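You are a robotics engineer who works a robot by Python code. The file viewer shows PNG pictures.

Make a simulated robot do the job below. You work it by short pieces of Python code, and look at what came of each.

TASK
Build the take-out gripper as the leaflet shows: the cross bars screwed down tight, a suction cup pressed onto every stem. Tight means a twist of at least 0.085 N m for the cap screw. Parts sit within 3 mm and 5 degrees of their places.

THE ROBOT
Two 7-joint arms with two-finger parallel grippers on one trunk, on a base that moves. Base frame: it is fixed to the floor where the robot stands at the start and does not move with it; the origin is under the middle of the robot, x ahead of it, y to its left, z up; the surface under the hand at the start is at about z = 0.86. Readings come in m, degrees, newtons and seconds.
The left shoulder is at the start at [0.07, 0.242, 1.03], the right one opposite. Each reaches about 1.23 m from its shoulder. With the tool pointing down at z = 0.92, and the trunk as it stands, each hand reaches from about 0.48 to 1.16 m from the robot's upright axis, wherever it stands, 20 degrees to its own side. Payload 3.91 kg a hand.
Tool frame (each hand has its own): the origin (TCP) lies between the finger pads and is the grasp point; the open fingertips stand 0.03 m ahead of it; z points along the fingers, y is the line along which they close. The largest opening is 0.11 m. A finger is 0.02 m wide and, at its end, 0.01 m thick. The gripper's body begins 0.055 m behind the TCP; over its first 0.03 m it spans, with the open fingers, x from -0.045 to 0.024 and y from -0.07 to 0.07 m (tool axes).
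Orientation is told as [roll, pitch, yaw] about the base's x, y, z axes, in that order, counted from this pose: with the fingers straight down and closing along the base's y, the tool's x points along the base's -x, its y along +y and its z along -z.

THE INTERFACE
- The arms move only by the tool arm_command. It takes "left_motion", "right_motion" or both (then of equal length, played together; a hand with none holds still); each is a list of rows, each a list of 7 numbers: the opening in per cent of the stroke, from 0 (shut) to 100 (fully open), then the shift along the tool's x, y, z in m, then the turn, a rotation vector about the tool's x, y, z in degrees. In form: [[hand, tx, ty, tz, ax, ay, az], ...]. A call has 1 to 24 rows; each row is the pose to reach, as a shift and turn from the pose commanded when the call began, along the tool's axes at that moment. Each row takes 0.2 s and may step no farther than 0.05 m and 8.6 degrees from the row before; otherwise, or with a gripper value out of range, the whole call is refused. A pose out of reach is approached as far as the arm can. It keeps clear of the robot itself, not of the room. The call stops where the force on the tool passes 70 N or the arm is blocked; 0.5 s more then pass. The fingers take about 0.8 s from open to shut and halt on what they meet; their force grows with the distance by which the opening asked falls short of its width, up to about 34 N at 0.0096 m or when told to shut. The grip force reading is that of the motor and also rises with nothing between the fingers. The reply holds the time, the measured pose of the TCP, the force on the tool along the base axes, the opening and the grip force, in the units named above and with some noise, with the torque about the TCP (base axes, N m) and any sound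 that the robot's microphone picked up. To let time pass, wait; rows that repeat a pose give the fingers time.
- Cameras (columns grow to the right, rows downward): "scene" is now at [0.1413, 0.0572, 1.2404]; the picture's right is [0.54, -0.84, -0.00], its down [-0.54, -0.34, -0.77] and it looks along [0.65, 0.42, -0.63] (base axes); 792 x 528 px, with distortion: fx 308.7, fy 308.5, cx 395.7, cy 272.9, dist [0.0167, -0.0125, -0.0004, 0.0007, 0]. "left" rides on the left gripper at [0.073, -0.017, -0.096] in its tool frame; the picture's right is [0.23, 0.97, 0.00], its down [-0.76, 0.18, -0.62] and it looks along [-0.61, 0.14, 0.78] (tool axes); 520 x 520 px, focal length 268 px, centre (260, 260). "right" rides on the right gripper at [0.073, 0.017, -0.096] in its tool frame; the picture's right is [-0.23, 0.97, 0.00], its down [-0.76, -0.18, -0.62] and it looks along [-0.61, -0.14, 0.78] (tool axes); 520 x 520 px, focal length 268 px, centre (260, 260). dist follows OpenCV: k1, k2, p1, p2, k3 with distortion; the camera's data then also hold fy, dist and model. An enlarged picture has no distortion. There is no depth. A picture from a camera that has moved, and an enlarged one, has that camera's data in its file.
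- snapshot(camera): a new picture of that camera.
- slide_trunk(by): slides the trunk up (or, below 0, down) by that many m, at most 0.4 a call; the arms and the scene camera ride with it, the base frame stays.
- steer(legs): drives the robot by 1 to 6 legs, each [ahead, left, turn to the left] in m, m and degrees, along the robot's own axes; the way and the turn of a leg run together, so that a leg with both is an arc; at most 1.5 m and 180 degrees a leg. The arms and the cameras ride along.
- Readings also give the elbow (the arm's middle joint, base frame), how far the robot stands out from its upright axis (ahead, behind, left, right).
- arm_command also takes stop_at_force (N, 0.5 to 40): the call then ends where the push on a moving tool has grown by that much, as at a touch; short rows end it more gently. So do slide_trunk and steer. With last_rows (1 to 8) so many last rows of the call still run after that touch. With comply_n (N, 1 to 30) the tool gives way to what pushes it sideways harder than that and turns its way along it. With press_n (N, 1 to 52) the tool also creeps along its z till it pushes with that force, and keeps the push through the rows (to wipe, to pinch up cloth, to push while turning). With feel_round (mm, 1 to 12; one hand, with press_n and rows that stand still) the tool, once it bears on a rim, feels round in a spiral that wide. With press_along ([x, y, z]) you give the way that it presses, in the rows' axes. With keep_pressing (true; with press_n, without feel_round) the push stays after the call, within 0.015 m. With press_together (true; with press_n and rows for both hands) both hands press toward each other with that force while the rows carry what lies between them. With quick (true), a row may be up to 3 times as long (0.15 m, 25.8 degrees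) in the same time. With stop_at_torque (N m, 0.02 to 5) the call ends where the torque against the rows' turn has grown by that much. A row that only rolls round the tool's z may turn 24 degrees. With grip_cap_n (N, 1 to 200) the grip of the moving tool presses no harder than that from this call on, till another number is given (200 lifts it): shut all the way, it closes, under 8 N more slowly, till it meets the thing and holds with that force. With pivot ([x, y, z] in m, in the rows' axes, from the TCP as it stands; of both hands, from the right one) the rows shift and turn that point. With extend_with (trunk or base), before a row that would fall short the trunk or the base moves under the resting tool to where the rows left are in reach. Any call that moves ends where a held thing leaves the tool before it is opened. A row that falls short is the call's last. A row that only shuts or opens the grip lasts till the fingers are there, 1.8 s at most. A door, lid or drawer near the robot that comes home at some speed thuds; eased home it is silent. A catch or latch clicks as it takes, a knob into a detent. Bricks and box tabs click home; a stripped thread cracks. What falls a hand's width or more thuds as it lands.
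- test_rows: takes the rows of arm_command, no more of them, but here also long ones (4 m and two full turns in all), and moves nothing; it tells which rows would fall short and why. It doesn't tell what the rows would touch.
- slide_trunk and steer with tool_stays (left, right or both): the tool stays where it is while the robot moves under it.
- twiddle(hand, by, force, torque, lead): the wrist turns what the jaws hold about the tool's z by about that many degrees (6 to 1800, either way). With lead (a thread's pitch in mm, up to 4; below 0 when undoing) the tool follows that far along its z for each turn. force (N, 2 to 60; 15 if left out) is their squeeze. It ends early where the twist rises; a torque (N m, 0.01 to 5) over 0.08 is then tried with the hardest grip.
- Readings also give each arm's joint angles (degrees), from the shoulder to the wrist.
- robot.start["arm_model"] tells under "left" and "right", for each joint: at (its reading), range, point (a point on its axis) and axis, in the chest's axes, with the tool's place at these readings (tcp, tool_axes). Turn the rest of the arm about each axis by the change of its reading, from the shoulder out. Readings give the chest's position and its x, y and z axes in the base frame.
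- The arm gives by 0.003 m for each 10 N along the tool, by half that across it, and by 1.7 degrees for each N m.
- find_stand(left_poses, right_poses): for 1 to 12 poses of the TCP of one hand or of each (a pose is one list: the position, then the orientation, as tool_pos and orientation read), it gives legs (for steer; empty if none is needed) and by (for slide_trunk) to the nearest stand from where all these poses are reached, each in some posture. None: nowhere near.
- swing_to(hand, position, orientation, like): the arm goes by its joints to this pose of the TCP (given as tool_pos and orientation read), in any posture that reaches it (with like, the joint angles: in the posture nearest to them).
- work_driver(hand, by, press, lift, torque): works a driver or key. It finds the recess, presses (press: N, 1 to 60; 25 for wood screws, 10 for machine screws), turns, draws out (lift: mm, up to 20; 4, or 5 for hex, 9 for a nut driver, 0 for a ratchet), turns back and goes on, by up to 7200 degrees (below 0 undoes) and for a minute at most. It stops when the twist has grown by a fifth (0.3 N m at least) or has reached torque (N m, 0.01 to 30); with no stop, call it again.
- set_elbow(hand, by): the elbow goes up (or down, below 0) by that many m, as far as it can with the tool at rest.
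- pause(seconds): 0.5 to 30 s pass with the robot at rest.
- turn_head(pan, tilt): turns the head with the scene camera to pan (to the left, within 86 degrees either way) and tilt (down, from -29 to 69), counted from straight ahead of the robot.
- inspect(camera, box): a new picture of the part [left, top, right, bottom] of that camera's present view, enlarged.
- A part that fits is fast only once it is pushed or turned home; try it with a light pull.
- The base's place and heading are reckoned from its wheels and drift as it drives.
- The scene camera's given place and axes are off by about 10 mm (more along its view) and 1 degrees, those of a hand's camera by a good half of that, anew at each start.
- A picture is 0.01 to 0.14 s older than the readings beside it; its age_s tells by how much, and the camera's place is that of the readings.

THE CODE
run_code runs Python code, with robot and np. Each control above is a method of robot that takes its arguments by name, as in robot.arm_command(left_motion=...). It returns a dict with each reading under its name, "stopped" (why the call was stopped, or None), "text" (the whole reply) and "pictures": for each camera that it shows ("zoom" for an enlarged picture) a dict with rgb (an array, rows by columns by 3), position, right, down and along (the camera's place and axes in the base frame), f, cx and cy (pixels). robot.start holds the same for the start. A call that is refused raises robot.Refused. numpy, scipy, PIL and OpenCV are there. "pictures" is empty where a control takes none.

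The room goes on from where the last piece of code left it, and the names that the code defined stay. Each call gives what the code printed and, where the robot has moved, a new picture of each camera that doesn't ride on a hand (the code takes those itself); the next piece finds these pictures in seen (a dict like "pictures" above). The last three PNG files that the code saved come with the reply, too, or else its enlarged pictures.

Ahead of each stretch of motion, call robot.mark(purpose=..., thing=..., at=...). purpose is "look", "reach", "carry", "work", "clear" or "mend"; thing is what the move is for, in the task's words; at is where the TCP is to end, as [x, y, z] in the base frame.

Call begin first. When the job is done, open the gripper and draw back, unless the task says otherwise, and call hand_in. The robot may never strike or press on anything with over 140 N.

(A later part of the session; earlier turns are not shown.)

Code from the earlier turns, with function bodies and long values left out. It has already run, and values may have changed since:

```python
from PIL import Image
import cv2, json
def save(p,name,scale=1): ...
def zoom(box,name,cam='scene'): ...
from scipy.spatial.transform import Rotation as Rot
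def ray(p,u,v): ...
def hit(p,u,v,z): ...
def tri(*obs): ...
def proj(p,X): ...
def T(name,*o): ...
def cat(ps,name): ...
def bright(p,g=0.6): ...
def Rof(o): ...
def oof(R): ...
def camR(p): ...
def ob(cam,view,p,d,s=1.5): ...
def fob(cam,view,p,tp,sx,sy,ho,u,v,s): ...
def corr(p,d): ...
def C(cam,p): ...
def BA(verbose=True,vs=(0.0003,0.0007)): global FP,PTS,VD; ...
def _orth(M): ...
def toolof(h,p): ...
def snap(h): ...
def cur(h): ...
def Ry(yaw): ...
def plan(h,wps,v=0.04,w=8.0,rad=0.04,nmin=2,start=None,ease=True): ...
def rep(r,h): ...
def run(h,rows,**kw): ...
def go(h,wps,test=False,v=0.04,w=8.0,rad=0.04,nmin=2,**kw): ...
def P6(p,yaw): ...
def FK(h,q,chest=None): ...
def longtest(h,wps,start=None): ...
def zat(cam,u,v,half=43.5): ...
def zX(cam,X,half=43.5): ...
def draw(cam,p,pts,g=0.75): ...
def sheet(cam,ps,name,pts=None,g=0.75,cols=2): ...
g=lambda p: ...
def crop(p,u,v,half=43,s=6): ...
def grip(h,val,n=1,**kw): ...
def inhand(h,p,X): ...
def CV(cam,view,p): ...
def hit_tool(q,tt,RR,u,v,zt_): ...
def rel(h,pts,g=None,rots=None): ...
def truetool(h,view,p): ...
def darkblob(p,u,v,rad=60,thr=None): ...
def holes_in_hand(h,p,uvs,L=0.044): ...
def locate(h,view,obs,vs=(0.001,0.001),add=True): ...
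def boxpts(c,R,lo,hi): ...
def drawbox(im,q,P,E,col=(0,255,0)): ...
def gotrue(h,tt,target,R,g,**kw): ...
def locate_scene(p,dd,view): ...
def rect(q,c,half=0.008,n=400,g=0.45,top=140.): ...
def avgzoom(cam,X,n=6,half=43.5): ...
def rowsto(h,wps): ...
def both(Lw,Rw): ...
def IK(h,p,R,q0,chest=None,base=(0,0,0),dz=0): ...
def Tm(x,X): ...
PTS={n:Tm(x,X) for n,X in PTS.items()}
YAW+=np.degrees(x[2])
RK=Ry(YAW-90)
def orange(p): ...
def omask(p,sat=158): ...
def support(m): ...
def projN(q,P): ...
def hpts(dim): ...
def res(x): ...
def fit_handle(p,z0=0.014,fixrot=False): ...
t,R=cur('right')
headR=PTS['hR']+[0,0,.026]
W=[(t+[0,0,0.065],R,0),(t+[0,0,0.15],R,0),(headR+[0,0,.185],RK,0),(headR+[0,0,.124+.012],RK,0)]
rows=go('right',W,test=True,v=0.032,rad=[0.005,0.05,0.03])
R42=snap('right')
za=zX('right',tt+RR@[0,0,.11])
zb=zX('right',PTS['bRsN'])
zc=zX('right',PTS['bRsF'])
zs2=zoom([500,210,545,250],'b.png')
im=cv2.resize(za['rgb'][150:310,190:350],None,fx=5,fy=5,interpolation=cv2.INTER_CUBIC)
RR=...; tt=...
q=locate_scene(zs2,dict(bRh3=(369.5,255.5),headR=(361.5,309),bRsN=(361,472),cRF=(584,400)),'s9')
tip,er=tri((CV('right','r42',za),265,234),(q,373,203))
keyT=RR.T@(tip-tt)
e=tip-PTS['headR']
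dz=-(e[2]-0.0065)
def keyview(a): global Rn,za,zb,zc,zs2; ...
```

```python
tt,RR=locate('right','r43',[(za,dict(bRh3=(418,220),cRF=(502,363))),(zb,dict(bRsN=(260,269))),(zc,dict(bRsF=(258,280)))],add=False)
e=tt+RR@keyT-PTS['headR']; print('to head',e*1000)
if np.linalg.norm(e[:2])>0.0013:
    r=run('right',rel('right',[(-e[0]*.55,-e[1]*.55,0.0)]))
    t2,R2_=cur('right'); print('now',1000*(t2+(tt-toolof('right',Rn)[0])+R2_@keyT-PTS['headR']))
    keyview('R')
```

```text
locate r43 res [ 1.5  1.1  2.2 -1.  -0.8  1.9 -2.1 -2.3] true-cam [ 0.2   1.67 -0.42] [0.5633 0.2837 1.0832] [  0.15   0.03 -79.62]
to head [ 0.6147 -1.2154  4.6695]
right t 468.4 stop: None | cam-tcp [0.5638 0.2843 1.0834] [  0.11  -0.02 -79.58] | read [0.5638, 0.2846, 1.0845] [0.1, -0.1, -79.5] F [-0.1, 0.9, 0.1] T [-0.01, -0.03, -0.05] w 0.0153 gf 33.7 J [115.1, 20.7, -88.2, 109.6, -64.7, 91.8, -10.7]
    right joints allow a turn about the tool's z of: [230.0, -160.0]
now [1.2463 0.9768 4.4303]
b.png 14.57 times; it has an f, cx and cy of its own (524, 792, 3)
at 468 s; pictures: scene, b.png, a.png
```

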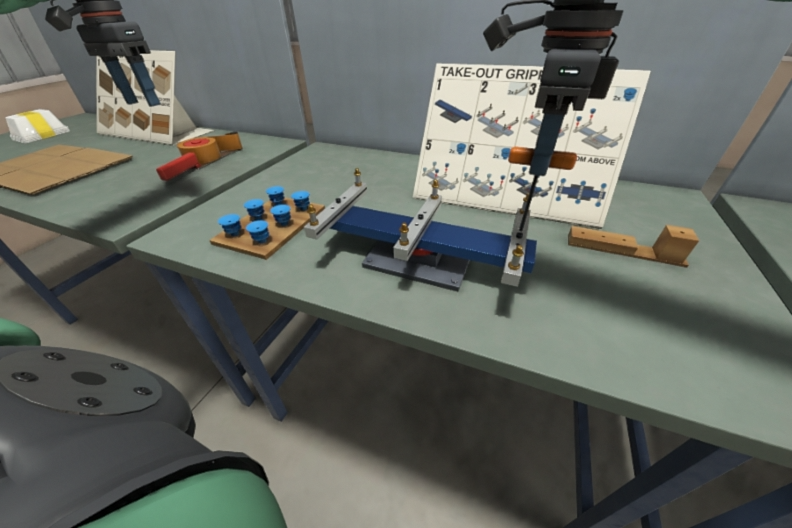

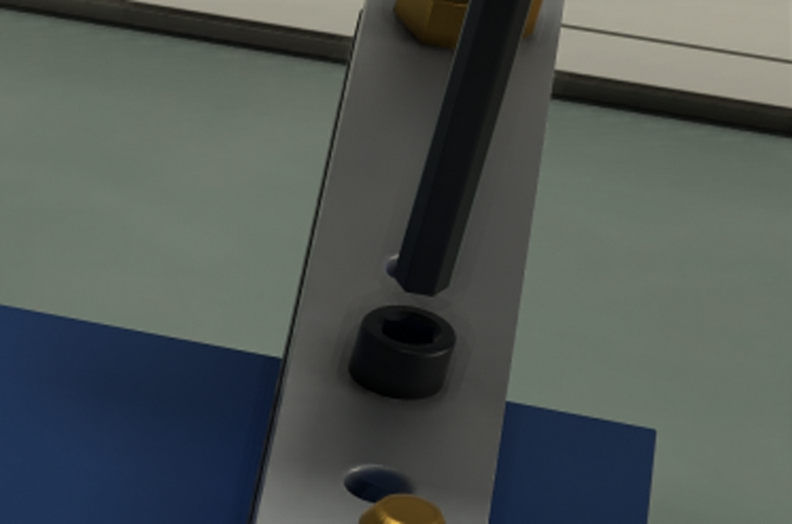

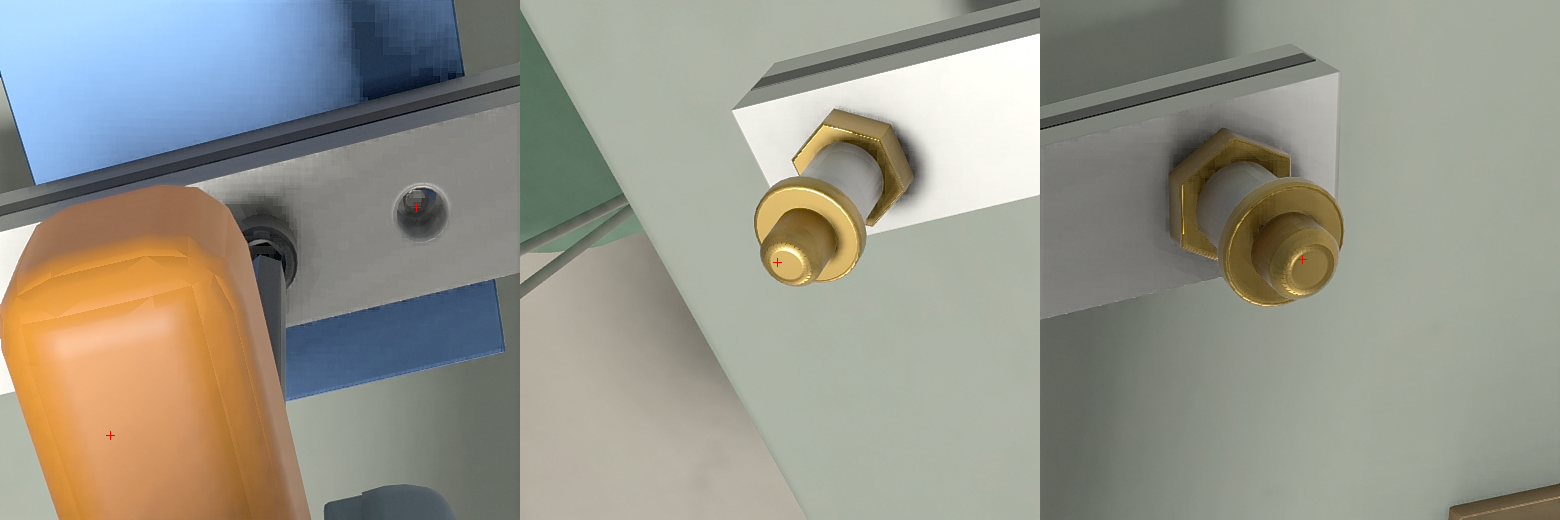

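```python
tt,RR=locate('right','r44',[(za,dict(bRh3=(420.5,212.5),cRF=(505,353))),(zb,dict(bRsN=(267,264))),(zc,dict(bRsF=(268,267)))],add=False)
e=tt+RR@keyT-PTS['headR']; print('to head',e*1000)
if np.linalg.norm(e[:2])<0.0016:
    robot.mark(purpose='work',thing='cap screw',at=[float(x) for x in PTS['headR']+[0,0,.120]])
    r=robot.work_driver(hand='right',by=360,press=10,lift=5,torque=0.25); rep(r,'right')
    keyview('R'); save(Rn,'c.png')
```

```text
locate r44 res [ 1.4 -0.   0.7 -1.5 -0.8  2.  -1.2 -0.7] true-cam [-0.76  0.82  0.41] [0.563  0.2851 1.0838] [  0.09  -0.   -79.54]
to head [0.2406 0.1647 5.2587]
right t 487.7 stop: the twist has grown | cam-tcp [0.5644 0.2854 1.0758] [   0.36   -0.1  -133.12] | read [0.5634, 0.2848, 1.0753] [0.4, -0.2, -132.9] F [-1.0, -0.6, 0.3] T [-0.07, 0.03, 0.01] w 0.0152 gf 34.1 J [119.7, 20.6, -94.1, 110.0, -62.1, 87.0, 40.7]
    turned: 19.0 / stopped: the twist has grown
b.png 14.57 times; it has an f, cx and cy of its own (524, 792, 3)
at 488 s; pictures: scene, b.png, a.png, c.png
```

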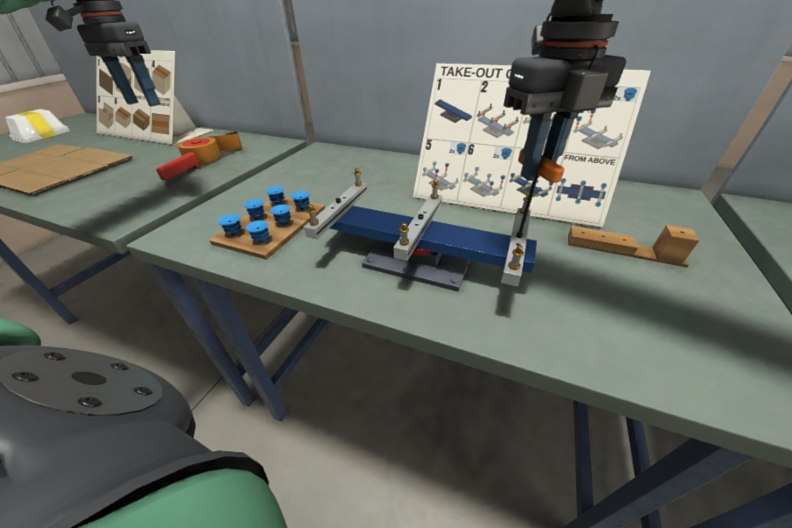

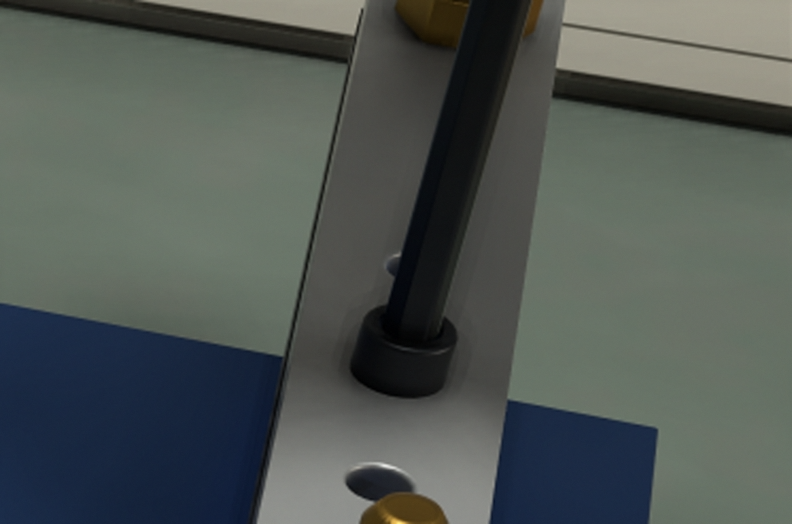

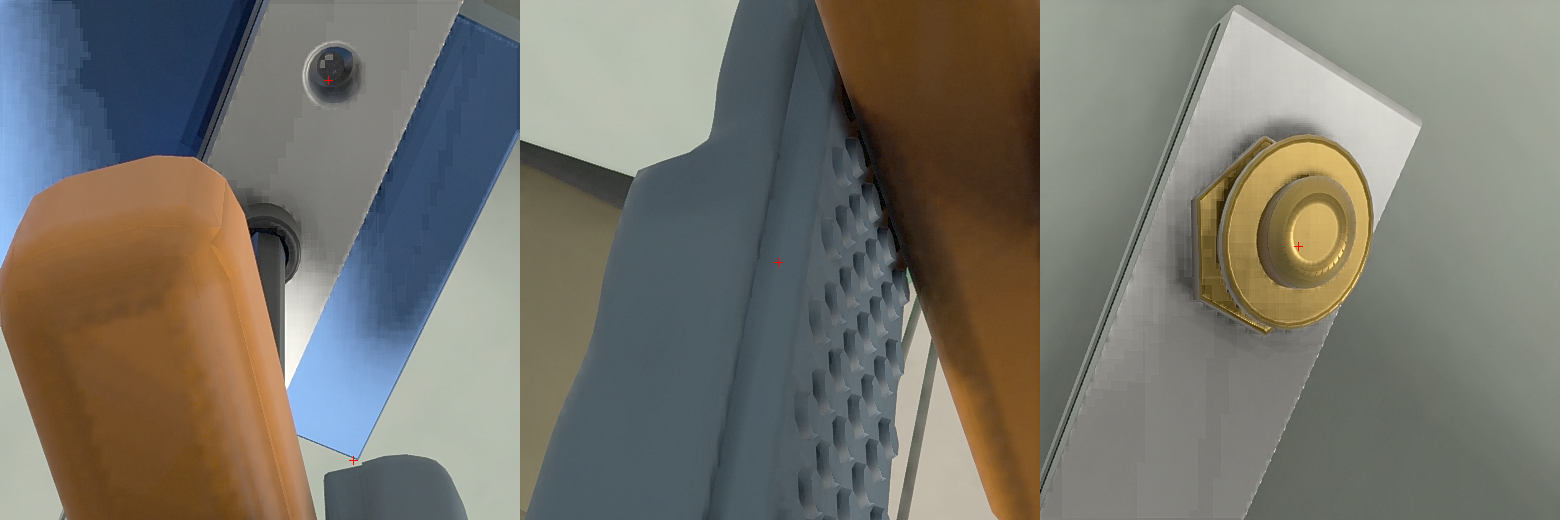

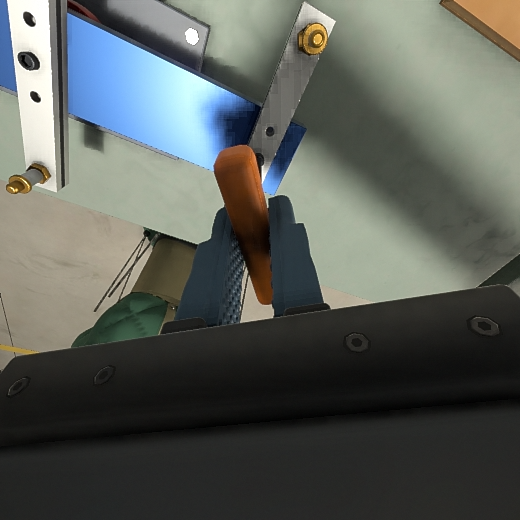

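```python
def tonext(a):
    t,R=cur('right'); T=PTS['head'+a]-RK@keyT
    robot.mark(purpose='carry',thing='hex key',at=[float(x) for x in T+[0,0,.006]])
    return go('right',[(t+[0,0,0.012],R,0),(t+[0,0,0.038],R,0),(T+[0,0,.032],RK,0),(T+[0,0,.0075],RK,0)],v=0.025,rad=[0.003,0.015,0.016])
r=tonext('M'); keyview('M')
```

```text
right t 490.3 stop: None | cam-tcp [0.5315 0.4413 1.085 ] [  0.2    0.34 -78.95] | read [0.531, 0.4401, 1.0861] [0.3, 0.2, -79.0] F [0.6, -0.4, -0.4] T [-0.01, -0.01, 0.01] w 0.0152 gf 33.8 J [114.2, 4.3, -85.5, 99.2, -65.8, 91.5, -4.8]
    right joints allow a turn about the tool's z of: [220.0, -170.0]
b.png 14.57 times; it has an f, cx and cy of its own (524, 792, 3)
at 490 s; pictures: scene, b.png, a.png
```

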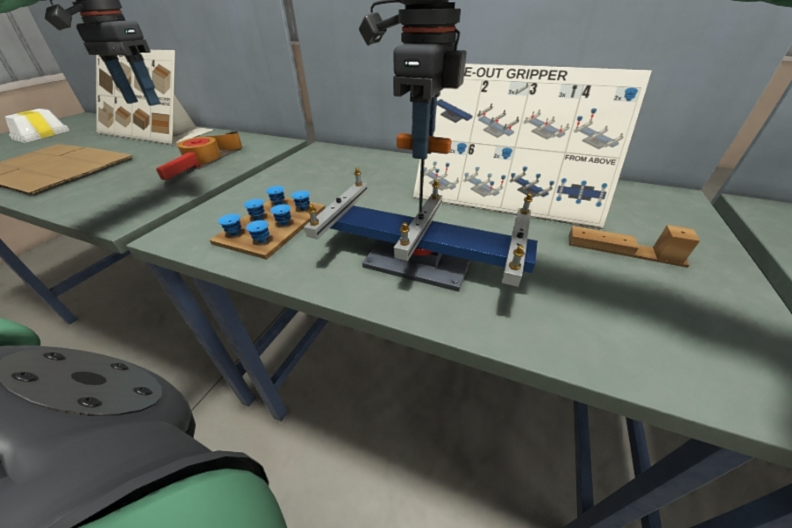

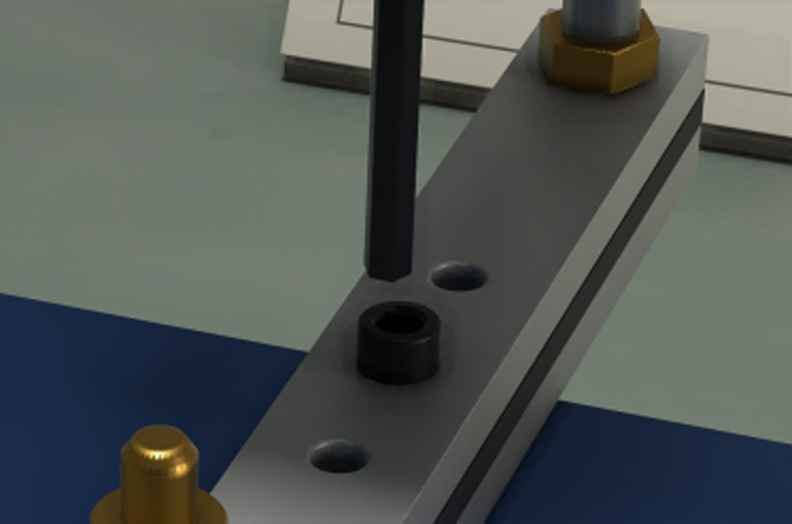

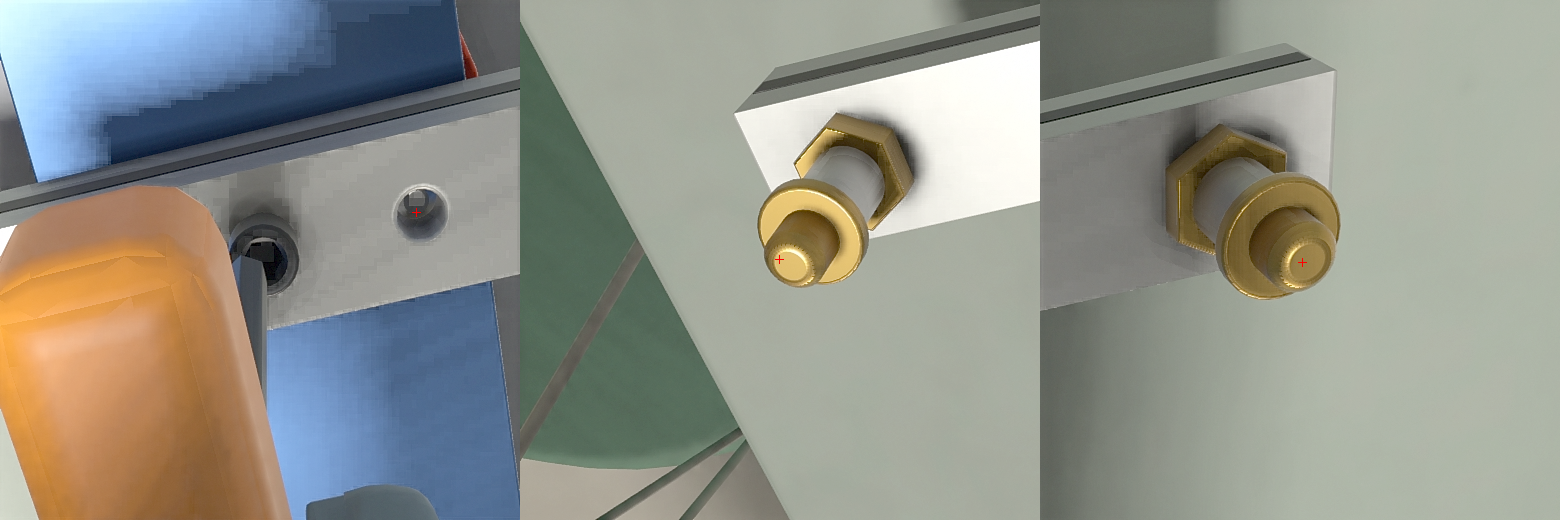

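```python
def keyerr(a,view,hobs,sobs,tiph,tips):
    global keyT
    tt,RR=locate('right',view,hobs,add=False); q=locate_scene(zs2,sobs,'s'+view)
    tip,er=tri((CV('right',view,za),*tiph),(q,*tips)); print('keyT new',1000*RR.T@(tip-tt),'old',keyT*1000,er)
    keyT=RR.T@(tip-tt); e=tip-PTS['head'+a]; print('to head',e*1000); return e
e=keyerr('M','r45',[(za,dict(bMh3=(420,213),headM=(265,260))),(zb,dict(bMsN=(271,265))),(zc,dict(bMsF=(266,264)))],dict(bMh1=(338.5,455.5),bMh3=(459,275.5),headM=(399,319),bMsN=(160,438)),(246,277),(388,268))
r=run('right',rel('right',[(-e[0]*.7,-e[1]*.7,-0.0003)])); keyview('M')
```

```text
locate r45 res [ 1.6  1.6  0.3  2.4 -1.9 -3.6 -0.1 -0.1] true-cam [-0.9   0.62  0.83] [0.5306 0.4419 1.0858] [  0.21   0.32 -79.03]
scene res [-1.3  0.8  0.9  1.7  2.8 -2.2 -2.1 -0.2]
keyT new [ -0.8833   0.0712 123.0396] old [ -0.9475   0.2498 123.3378] [0.0001, 0.0001]
to head [-2.6318  0.6162  7.4734]
right t 490.9 stop: None | cam-tcp [0.5338 0.4403 1.0846] [  0.24   0.31 -78.86] | read [0.5331, 0.4405, 1.0857] [0.2, 0.2, -79.0] F [1.1, -0.1, -0.8] T [-0.01, 0.02, 0.06] w 0.0152 gf 34.4 J [114.1, 4.4, -85.6, 99.1, -65.9, 91.6, -5.0]
    right joints allow a turn about the tool's z of: [220.0, -170.0]
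b.png 14.57 times; it has an f, cx and cy of its own (524, 792, 3)
at 491 s; pictures: scene, b.png, a.png
```

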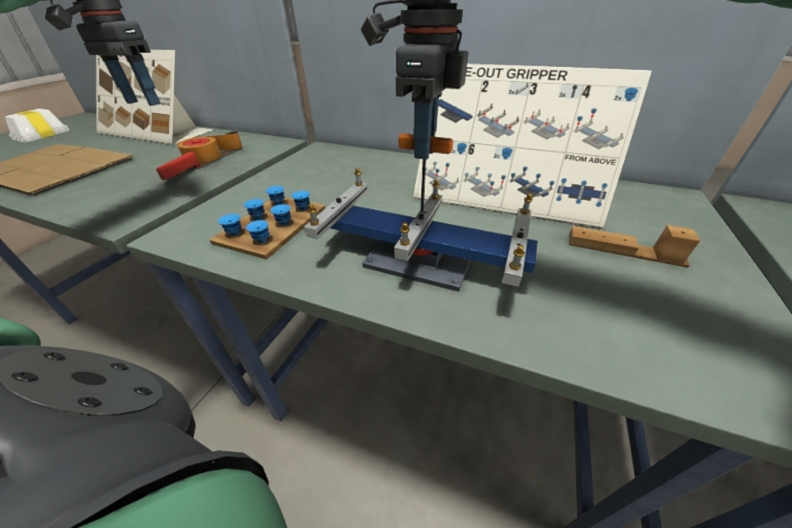

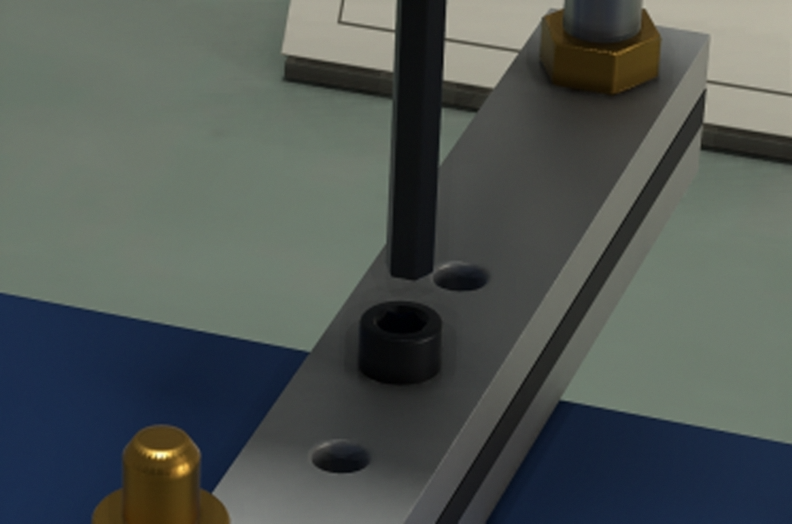

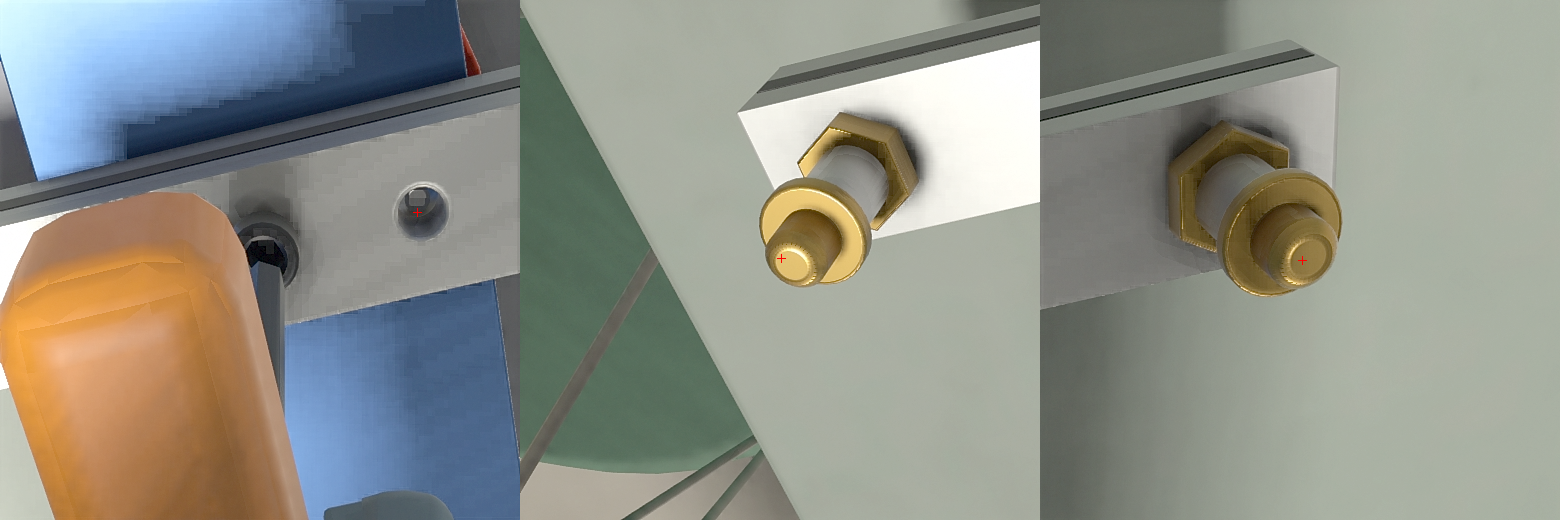

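```python
e=keyerr('M','r46',[(za,dict(bMh3=(421.5,211.5),headM=(266,258))),(zb,dict(bMsN=(273,265))),(zc,dict(bMsF=(268,261)))],dict(bMh1=(340.5,455.5),bMh3=(461,275.5),headM=(401,319),bMsN=(162,438)),(263,283),(410,265))
if np.linalg.norm(e[:2])<0.0016:
    robot.mark(purpose='work',thing='cap screw',at=[float(x) for x in PTS['headM']+[0,0,.120]])
    r=robot.work_driver(hand='right',by=360,press=10,lift=5,torque=0.25); rep(r,'right')
    keyview('M'); save(Rn,'c.png')
```

```text
locate r46 res [ 1.8  1.6  0.   2.9 -1.9 -4.6 -0.1  0.3] true-cam [-1.05  0.47  0.61] [0.5328 0.4407 1.0852] [  0.26   0.29 -78.96]
scene res [-1.4  0.8  0.8  1.7  2.8 -2.3 -2.  -0.2]
keyT new [ -0.8888   0.0233 122.7876] old [ -0.8833   0.0712 123.0396] [0.0, 0.0]
to head [-0.3946 -0.6587  7.1301]
right t 510.7 stop: the twist has grown | cam-tcp [0.5343 0.4409 1.0739] [   0.05    0.54 -132.24] | read [0.5332, 0.4416, 1.0759] [-0.1, 0.4, -132.2] F [-0.1, 0.6, 2.2] T [0.13, 0.07, -0.02] w 0.0153 gf 34.0 J [119.0, 4.5, -91.4, 99.5, -62.0, 85.7, 46.0]
    turned: 4.0 / stopped: the twist has grown
b.png 14.57 times; it has an f, cx and cy of its own (524, 792, 3)
at 511 s; pictures: scene, b.png, a.png, c.png
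```

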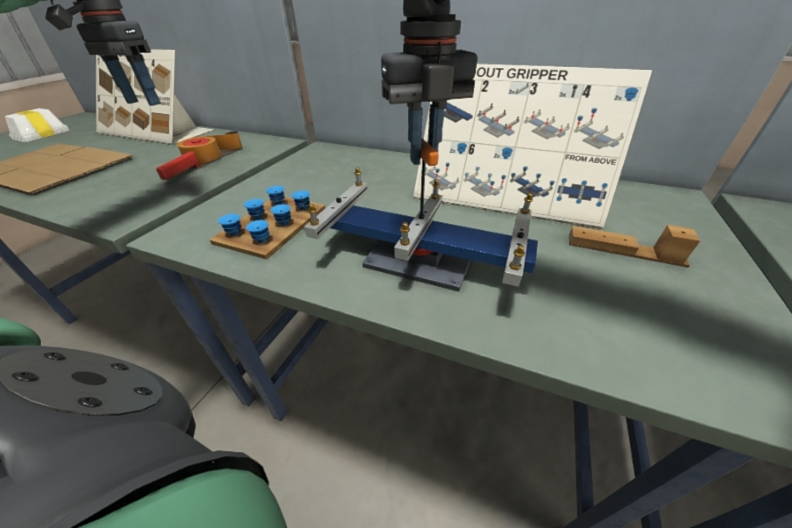

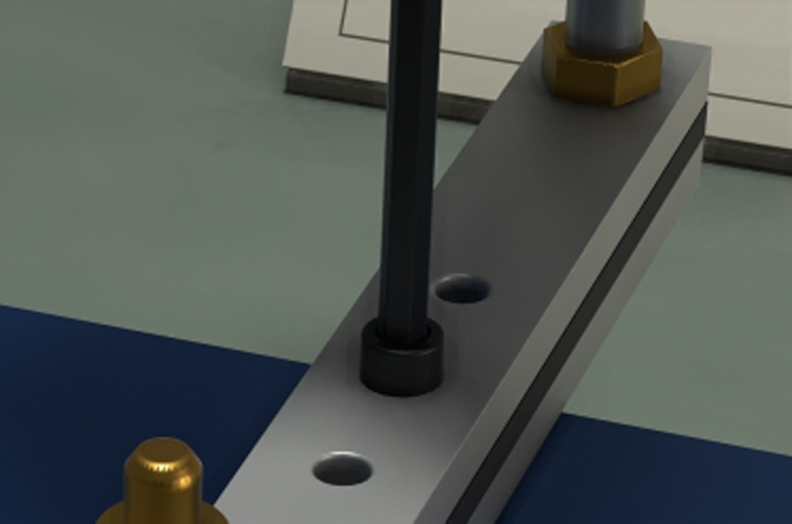

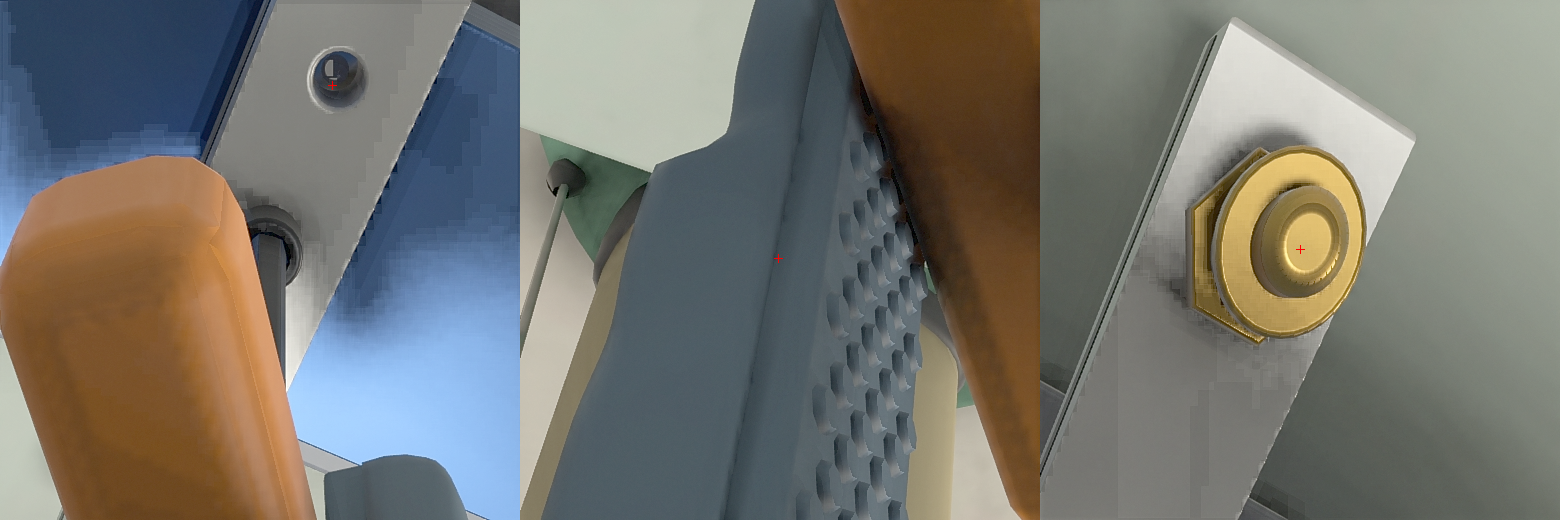

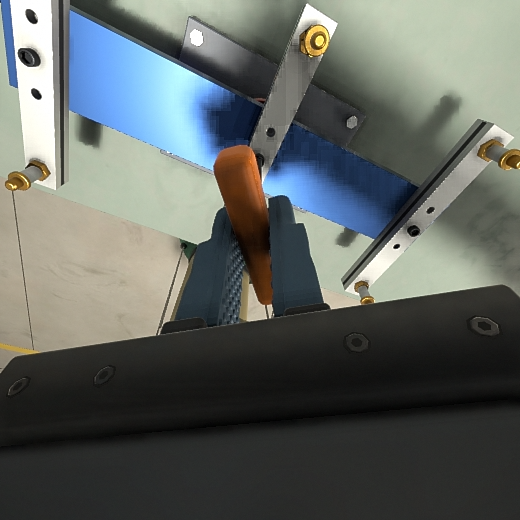

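```python
PTS['headL']=PTS['hL']+[0,0,.0269]
r=tonext('L'); keyview('L')
```

```text
right t 513.4 stop: None | cam-tcp [0.5041 0.5976 1.0882] [  0.31   0.14 -79.2 ] | read [0.5022, 0.5981, 1.089] [0.2, 0.0, -79.2] F [-1.0, -0.1, -0.8] T [-0.01, 0.03, -0.04] w 0.0153 gf 34.5 J [114.5, -12.4, -84.2, 82.7, -66.9, 92.7, -3.8]
    right joints allow a turn about the tool's z of: [180.0, -170.0]
b.png 14.57 times; it has an f, cx and cy of its own (524, 792, 3)
at 513 s; pictures: scene, b.png, a.png
```

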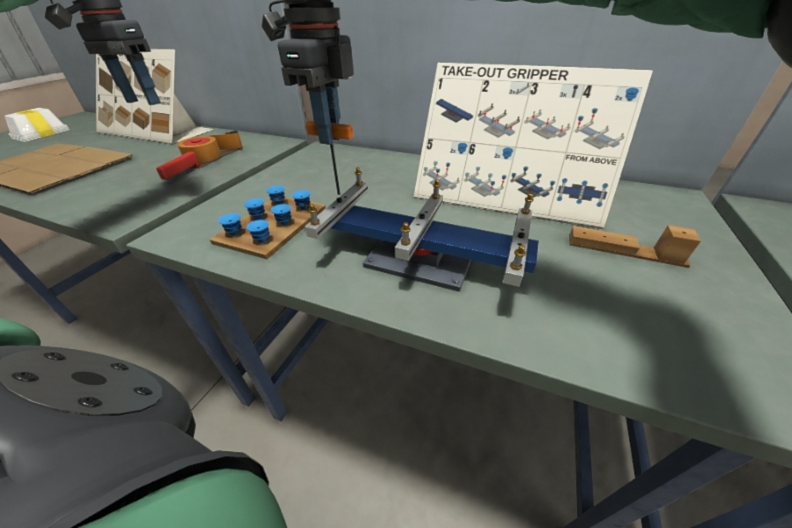

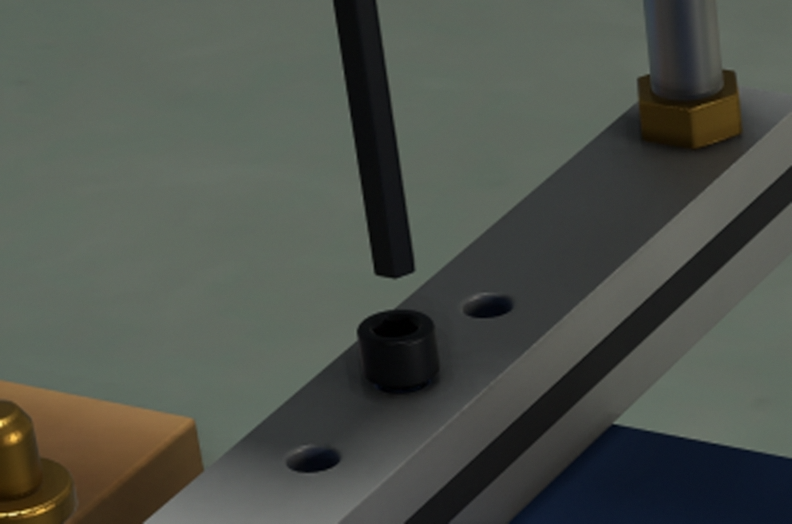

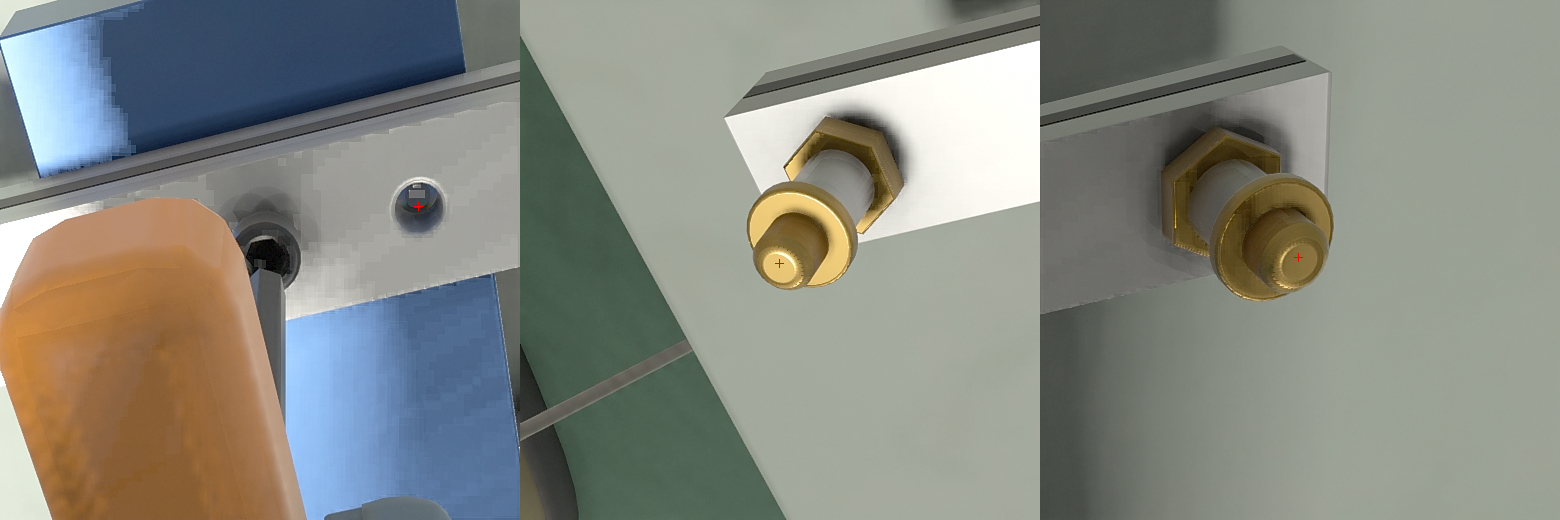

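```python
tt,RR=locate('right','r47',[(za,dict(bLh3=(418.5,205))),(zb,dict(bLsN=(259,268))),(zc,dict(bLsF=(258,265)))],add=False)
q=locate_scene(zs2,dict(bLh1=(313,458),bLh3=(487.5,304.5)),'s10')
hd,er=tri((CV('right','r47',za),265,258),(q,396,326)); print('head',1000*(hd-PTS['hL']),er)
tip,er=tri((CV('right','r47',za),264,289),(q,394,268)); e=tip-hd; print('to head',e*1000,er,1000*RR.T@(tip-tt))
if np.linalg.norm(e[:2])<0.0013 and e[2]<0.0098:
    robot.mark(purpose='work',thing='cap screw',at=[float(x) for x in PTS['headL']+[0,0,.120]])
    r=robot.work_driver(hand='right',by=1080,press=10,lift=5,torque=0.25); rep(r,'right')
    keyview('L'); save(Rn,'c.png')
```

```text
locate r47 res [-0.4  5.1 -0.  -1.6  0.4 -3.1] true-cam [-0.    0.48 -0.27] [0.5041 0.5981 1.088 ] [  0.3    0.12 -79.19]
scene res [ 0.3 -0.7 -0.3  0.7]
head [ 0.9807  0.2878 26.9786] [0.0002, 0.0002]
to head [-0.2367 -1.3839  8.3713] [0.0001, 0.0001] [ -1.1511   0.1643 123.2833]
at 513 s; pictures: none, as the robot has not moved
```

```python
robot.mark(purpose='work',thing='cap screw',at=[float(x) for x in PTS['headL']+[0,0,.120]])
r=robot.work_driver(hand='right',by=1080,press=10,lift=5,torque=0.25); rep(r,'right')
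keyview('L'); save(Rn,'c.png')
```

```text
right t 566.3 stop: the arm was blocked; the commanded pose is now the measured one | cam-tcp [0.5061 0.5999 1.0783] [ -0.48  -0.07 124.66] | read [0.5047, 0.5989, 1.0784] [-0.5, -0.1, 124.6] F [-0.8, -0.1, -0.9] T [0.03, -0.06, 0.01] w 0.0152 gf 34.0 J [141.2, -16.0, -110.9, 83.0, -33.2, 69.8, 134.0]
    the right upper arm leant on something, up to 40 N / stops so far: 1 / stopped: the arm was blocked; the commanded pose is now the measured one / turned: 588.0
b.png 14.57 times; it has an f, cx and cy of its own (524, 792, 3)
at 566 s; pictures: scene, b.png, a.png, c.png
```

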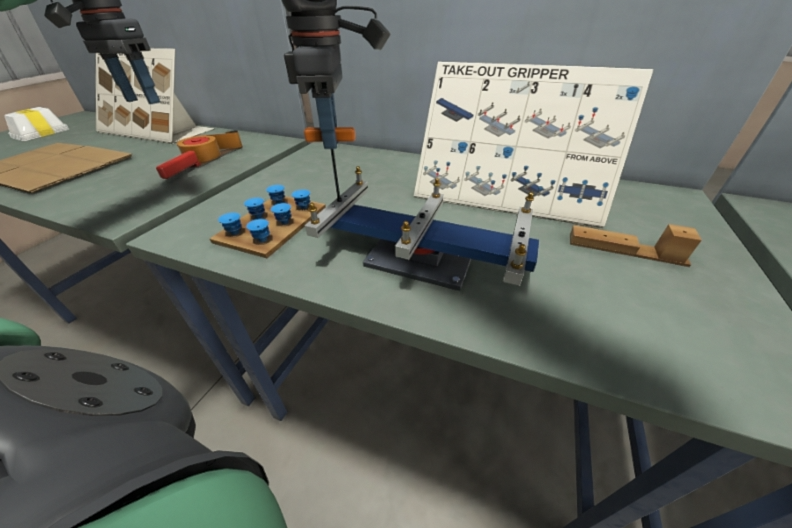

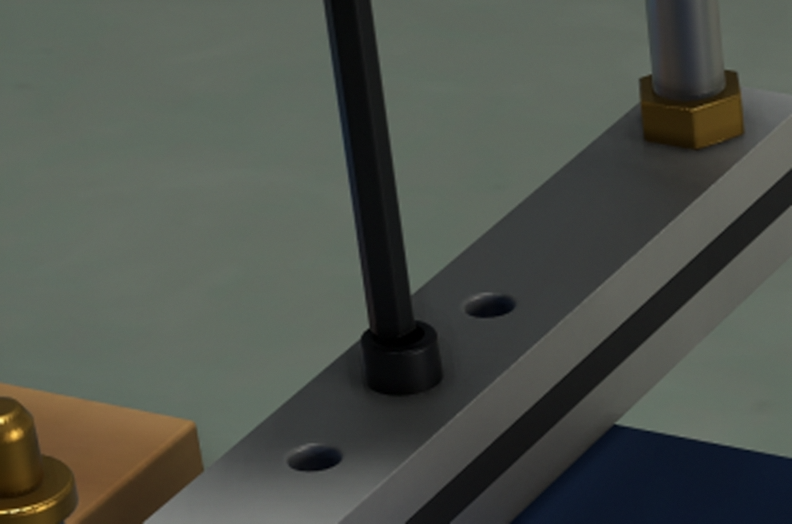

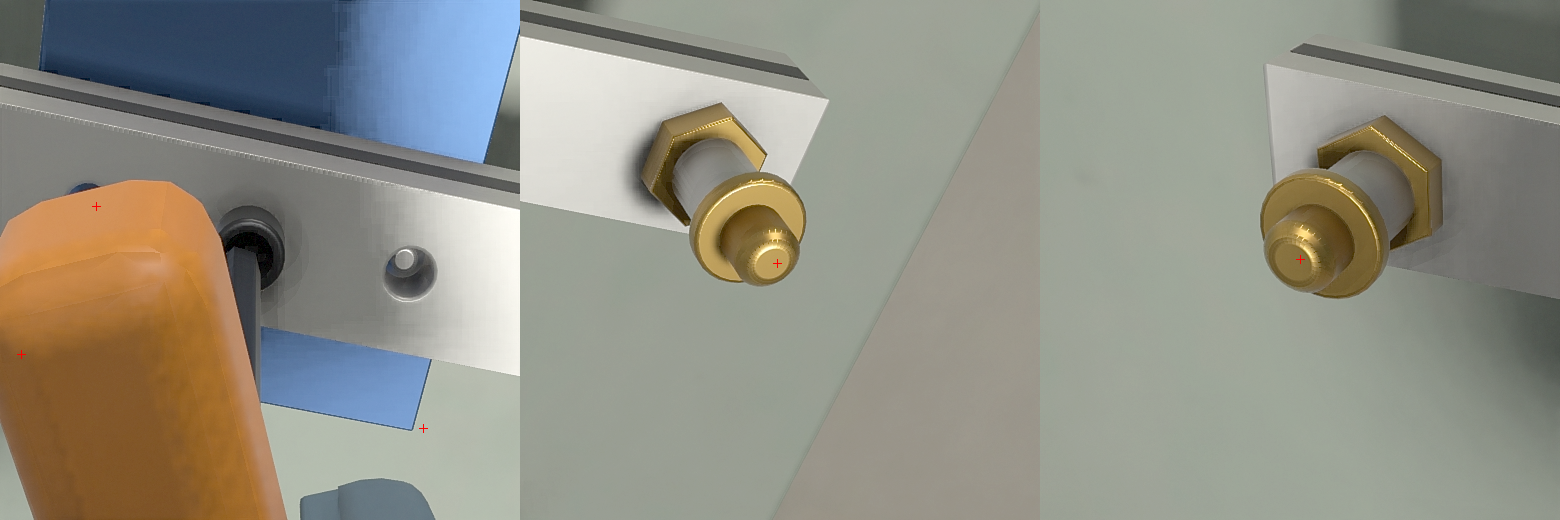

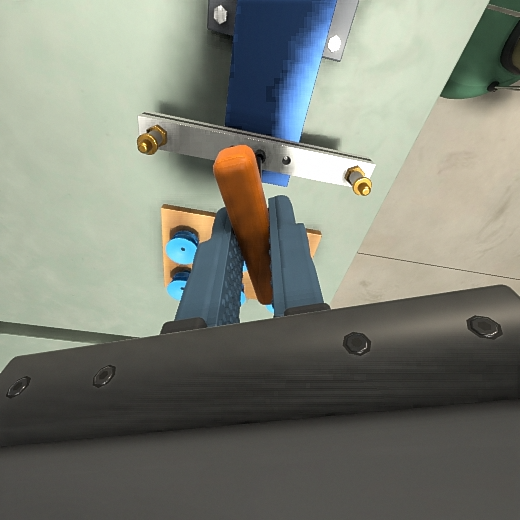

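```python
print(r['text'])
cp=np.array(r['chest position'])
for nm,q_ in (('now',r['right_joint angles']),('start of L',[114.5,-12.4,-84.2,82.7,-66.9,92.7,-3.8]),('twiddle end',[118.9,-13.5,-98.8,86.6,-60.2,77.7,155.6])):
    t_,R_,pts=FK('right',q_,chest=cp); sh,el=pts[1],pts[3]; camp=snap('scene')['position']
    ss_=np.clip((camp-sh)@(el-sh)/((el-sh)@(el-sh)),0,1); print(nm,'shoulder',sh,'elbow',el,'upper arm axis to head camera',np.linalg.norm(sh+ss_*(el-sh)-camp))
print(camp)
```

```text
time_s: 566.3
left_tool_pos: [0.4381, 1.041, 1.1083]
left_orientation: [-0.2, -0.3, 10.8]
left_ft_force: [-0.4, -0.3, 0.1]
left_wrist_torque: [-0.01, -0.01, -0.04]
left_width: 0.0563
left_gripper_force: 0.1
left_joint angles: [35.7, 115.2, -27.6, 92.6, 110.7, -98.6, 1.5]
left_elbow: [-0.0463, 0.9176, 1.2133]
right_tool_pos: [0.5047, 0.5989, 1.0784]
right_orientation: [-0.5, -0.1, 124.6]
right_ft_force: [-0.8, -0.1, -0.9]
right_wrist_torque: [0.03, -0.06, 0.01]
right_width: 0.0152
right_gripper_force: 34.0
right_joint angles: [141.2, -16.0, -110.9, 83.0, -33.2, 69.8, 134.0]
right_elbow: [0.3823, 0.117, 1.4096]
the right upper arm leant on something, up to 40 N
trunk travel left (down, up): [-0.467, 0.473]
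robot x, y, heading: [-0.0223, 0.1764, -0.3]
stands out: [0.584, 0.27, 0.921, 0.319]
chest position: [-0.0141, 0.1881, 1.0204]
chest axes: [[1.0, -0.0002, -0.0058], [0.0001, 1.0, -0.0078], [0.0058, 0.0078, 1.0]]
head pan, tilt: [32.5, 38.9]
stops so far: 1
stopped: the arm was blocked; the commanded pose is now the measured one
turned: 588.0
now shoulder [ 0.0484 -0.0584  1.0211] elbow [0.3785 0.124  1.4105] upper arm axis to head camera 0.22858099357242256
start of L shoulder [ 0.0484 -0.0584  1.0211] elbow [0.5203 0.0939 1.2403] upper arm axis to head camera 0.2935665649417692
twiddle end shoulder [ 0.0484 -0.0584  1.0211] elbow [0.504  0.1036 1.2662] upper arm axis to head camera 0.2825861192994913
[0.1189 0.2417 1.232 ]
at 566 s; pictures: none, as the robot has not moved
```

```python
robot.mark(purpose='mend',thing='hex key',at=[float(x) for x in cur('right')[0]])
r=robot.set_elbow(hand='right',by=-0.19); rep(r,'right'); print(r['right_elbow'])
keyview('L')
```

```text
right t 568.2 stop: None | cam-tcp [0.5043 0.5987 1.0786] [ -0.57   0.01 124.62] | read [0.5042, 0.5988, 1.0784] [-0.5, -0.2, 124.6] F [-0.2, 0.6, 0.2] T [-0.01, -0.01, -0.02] w 0.0152 gf 34.4 J [112.8, -12.6, -83.1, 83.0, -69.0, 93.4, 153.1]
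    the right upper arm leant on something, up to 5 N / stops so far: 1
[0.5284, 0.0917, 1.2249]
b.png 14.57 times; it has an f, cx and cy of its own (524, 792, 3)
at 568 s; pictures: scene, b.png, a.png
```

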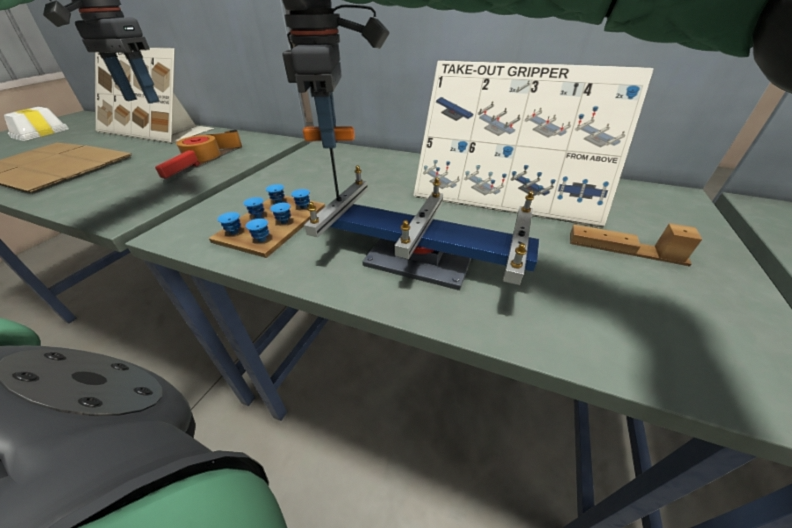

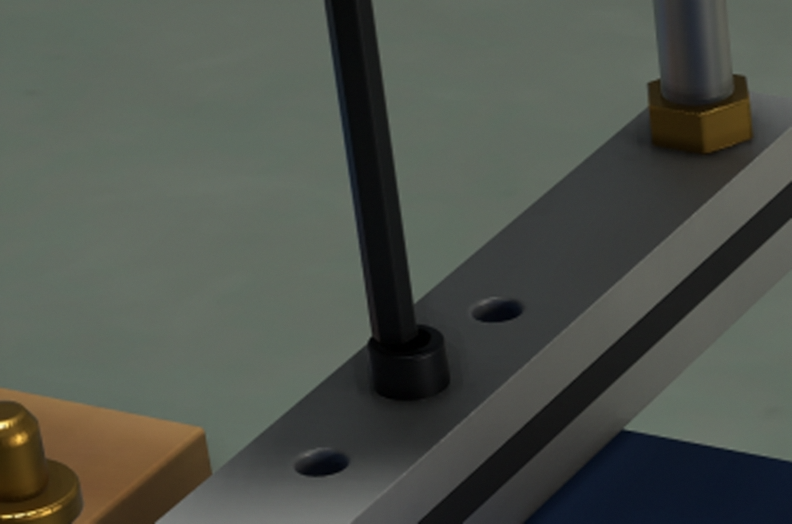

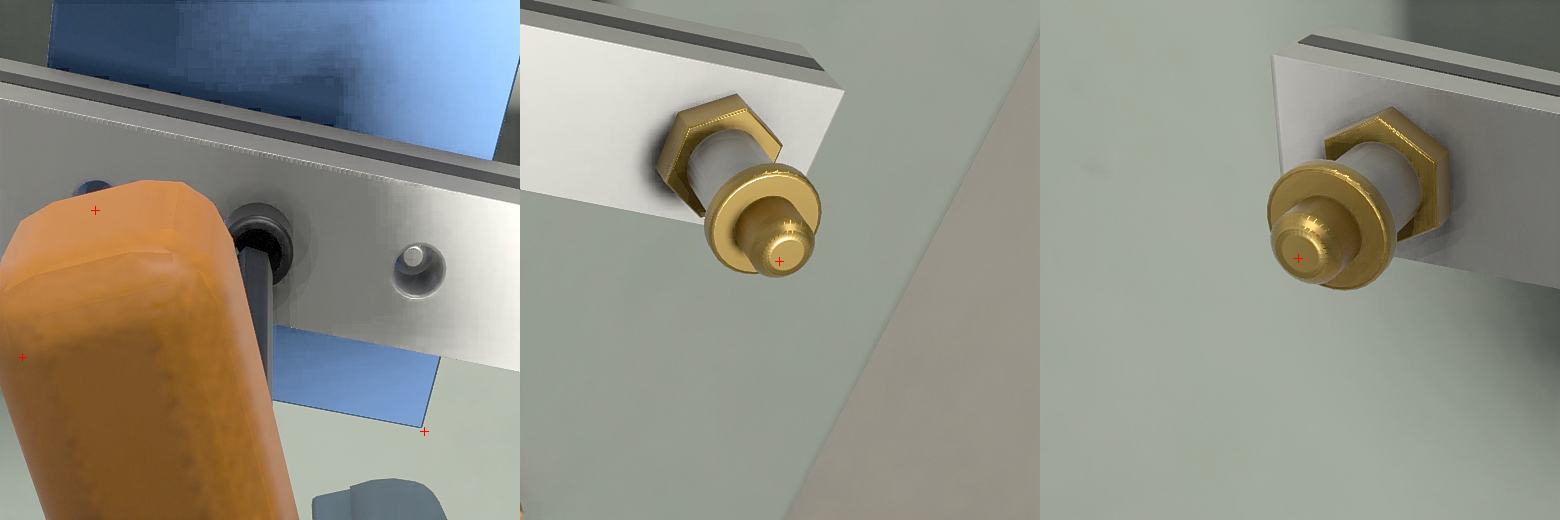

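```python
PTS['headL']=PTS['hL']+[0.0006,0.0002,.0261]
t,R=cur('right'); yaw0=oof(R)[2]; Rf=Ry(YAW); T=PTS['headL']-Rf@keyT+[0,0,.0065]
tot=(YAW+360-yaw0); print(tot)
sh=R.T@(T-t); Rv=R.T@Ry(yaw0)
angs_=[0,8]+list(np.linspace(8,tot-10,11)[1:])+[tot]
rows=[]
for i,a in enumerate(angs_):
    rv=Rot.from_matrix(Rv@Rot.from_euler('z',-a,degrees=True).as_matrix()).as_rotvec(degrees=True)
    if rv[2]>5: rv=rv/np.linalg.norm(rv)*(np.linalg.norm(rv)-360)
    s_=sh*[0.3,0.3,0.9] if i==0 else sh
    rows.append([0.]+[float(x) for x in s_]+[float(x) for x in rv])
print(np.array(rows).round(3)); print(robot.test_rows(right_motion=rows)['text'])
robot.mark(purpose='mend',thing='hex key',at=[float(x) for x in T])
r=run('right',rows); print(r['right_elbow']); keyview('L')
```

```text
245.96651699460236
[[   0.       0.       0.      -0.006   -0.575   -0.014    0.   ]
 [   0.       0.       0.      -0.006   -0.573   -0.055   -8.   ]
 [   0.       0.       0.      -0.006   -0.557   -0.168  -30.796]
 [   0.       0.       0.      -0.006   -0.525   -0.282  -53.593]
 [   0.       0.       0.      -0.006   -0.477   -0.395  -76.389]
 [   0.       0.       0.      -0.006   -0.411   -0.508  -99.186]
 [   0.       0.       0.      -0.006   -0.324   -0.62  -121.982]
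 [   0.       0.       0.      -0.006   -0.212   -0.732 -144.778]
 [   0.       0.       0.      -0.006   -0.07    -0.843 -167.575]
 [   0.       0.       0.      -0.006    0.111   -0.952 -190.371]
 [   0.       0.       0.      -0.006    0.345   -1.061 -213.166]
 [   0.       0.       0.      -0.006    0.658   -1.168 -235.962]
 [   0.       0.       0.      -0.006    0.831   -1.213 -245.961]]
every row is in reach
right t 571.3 stop: None | cam-tcp [0.504  0.5999 1.085 ] [ 0.    0.16 10.25] | read [0.5029, 0.5991, 1.0864] [0.0, 0.0, 10.2] F [-0.5, -0.4, -0.1] T [0.0, -0.03, -0.01] w 0.0152 gf 33.3 J [109.3, -13.4, -79.4, 82.3, -72.4, 97.8, -91.6]
    right joints allow a turn about the tool's z of: [240.0, -80.0] / stops so far: 1
[0.5369, 0.0984, 1.2018]
b.png 14.57 times; it has an f, cx and cy of its own (524, 792, 3)
at 571 s; pictures: scene, b.png, a.png
```

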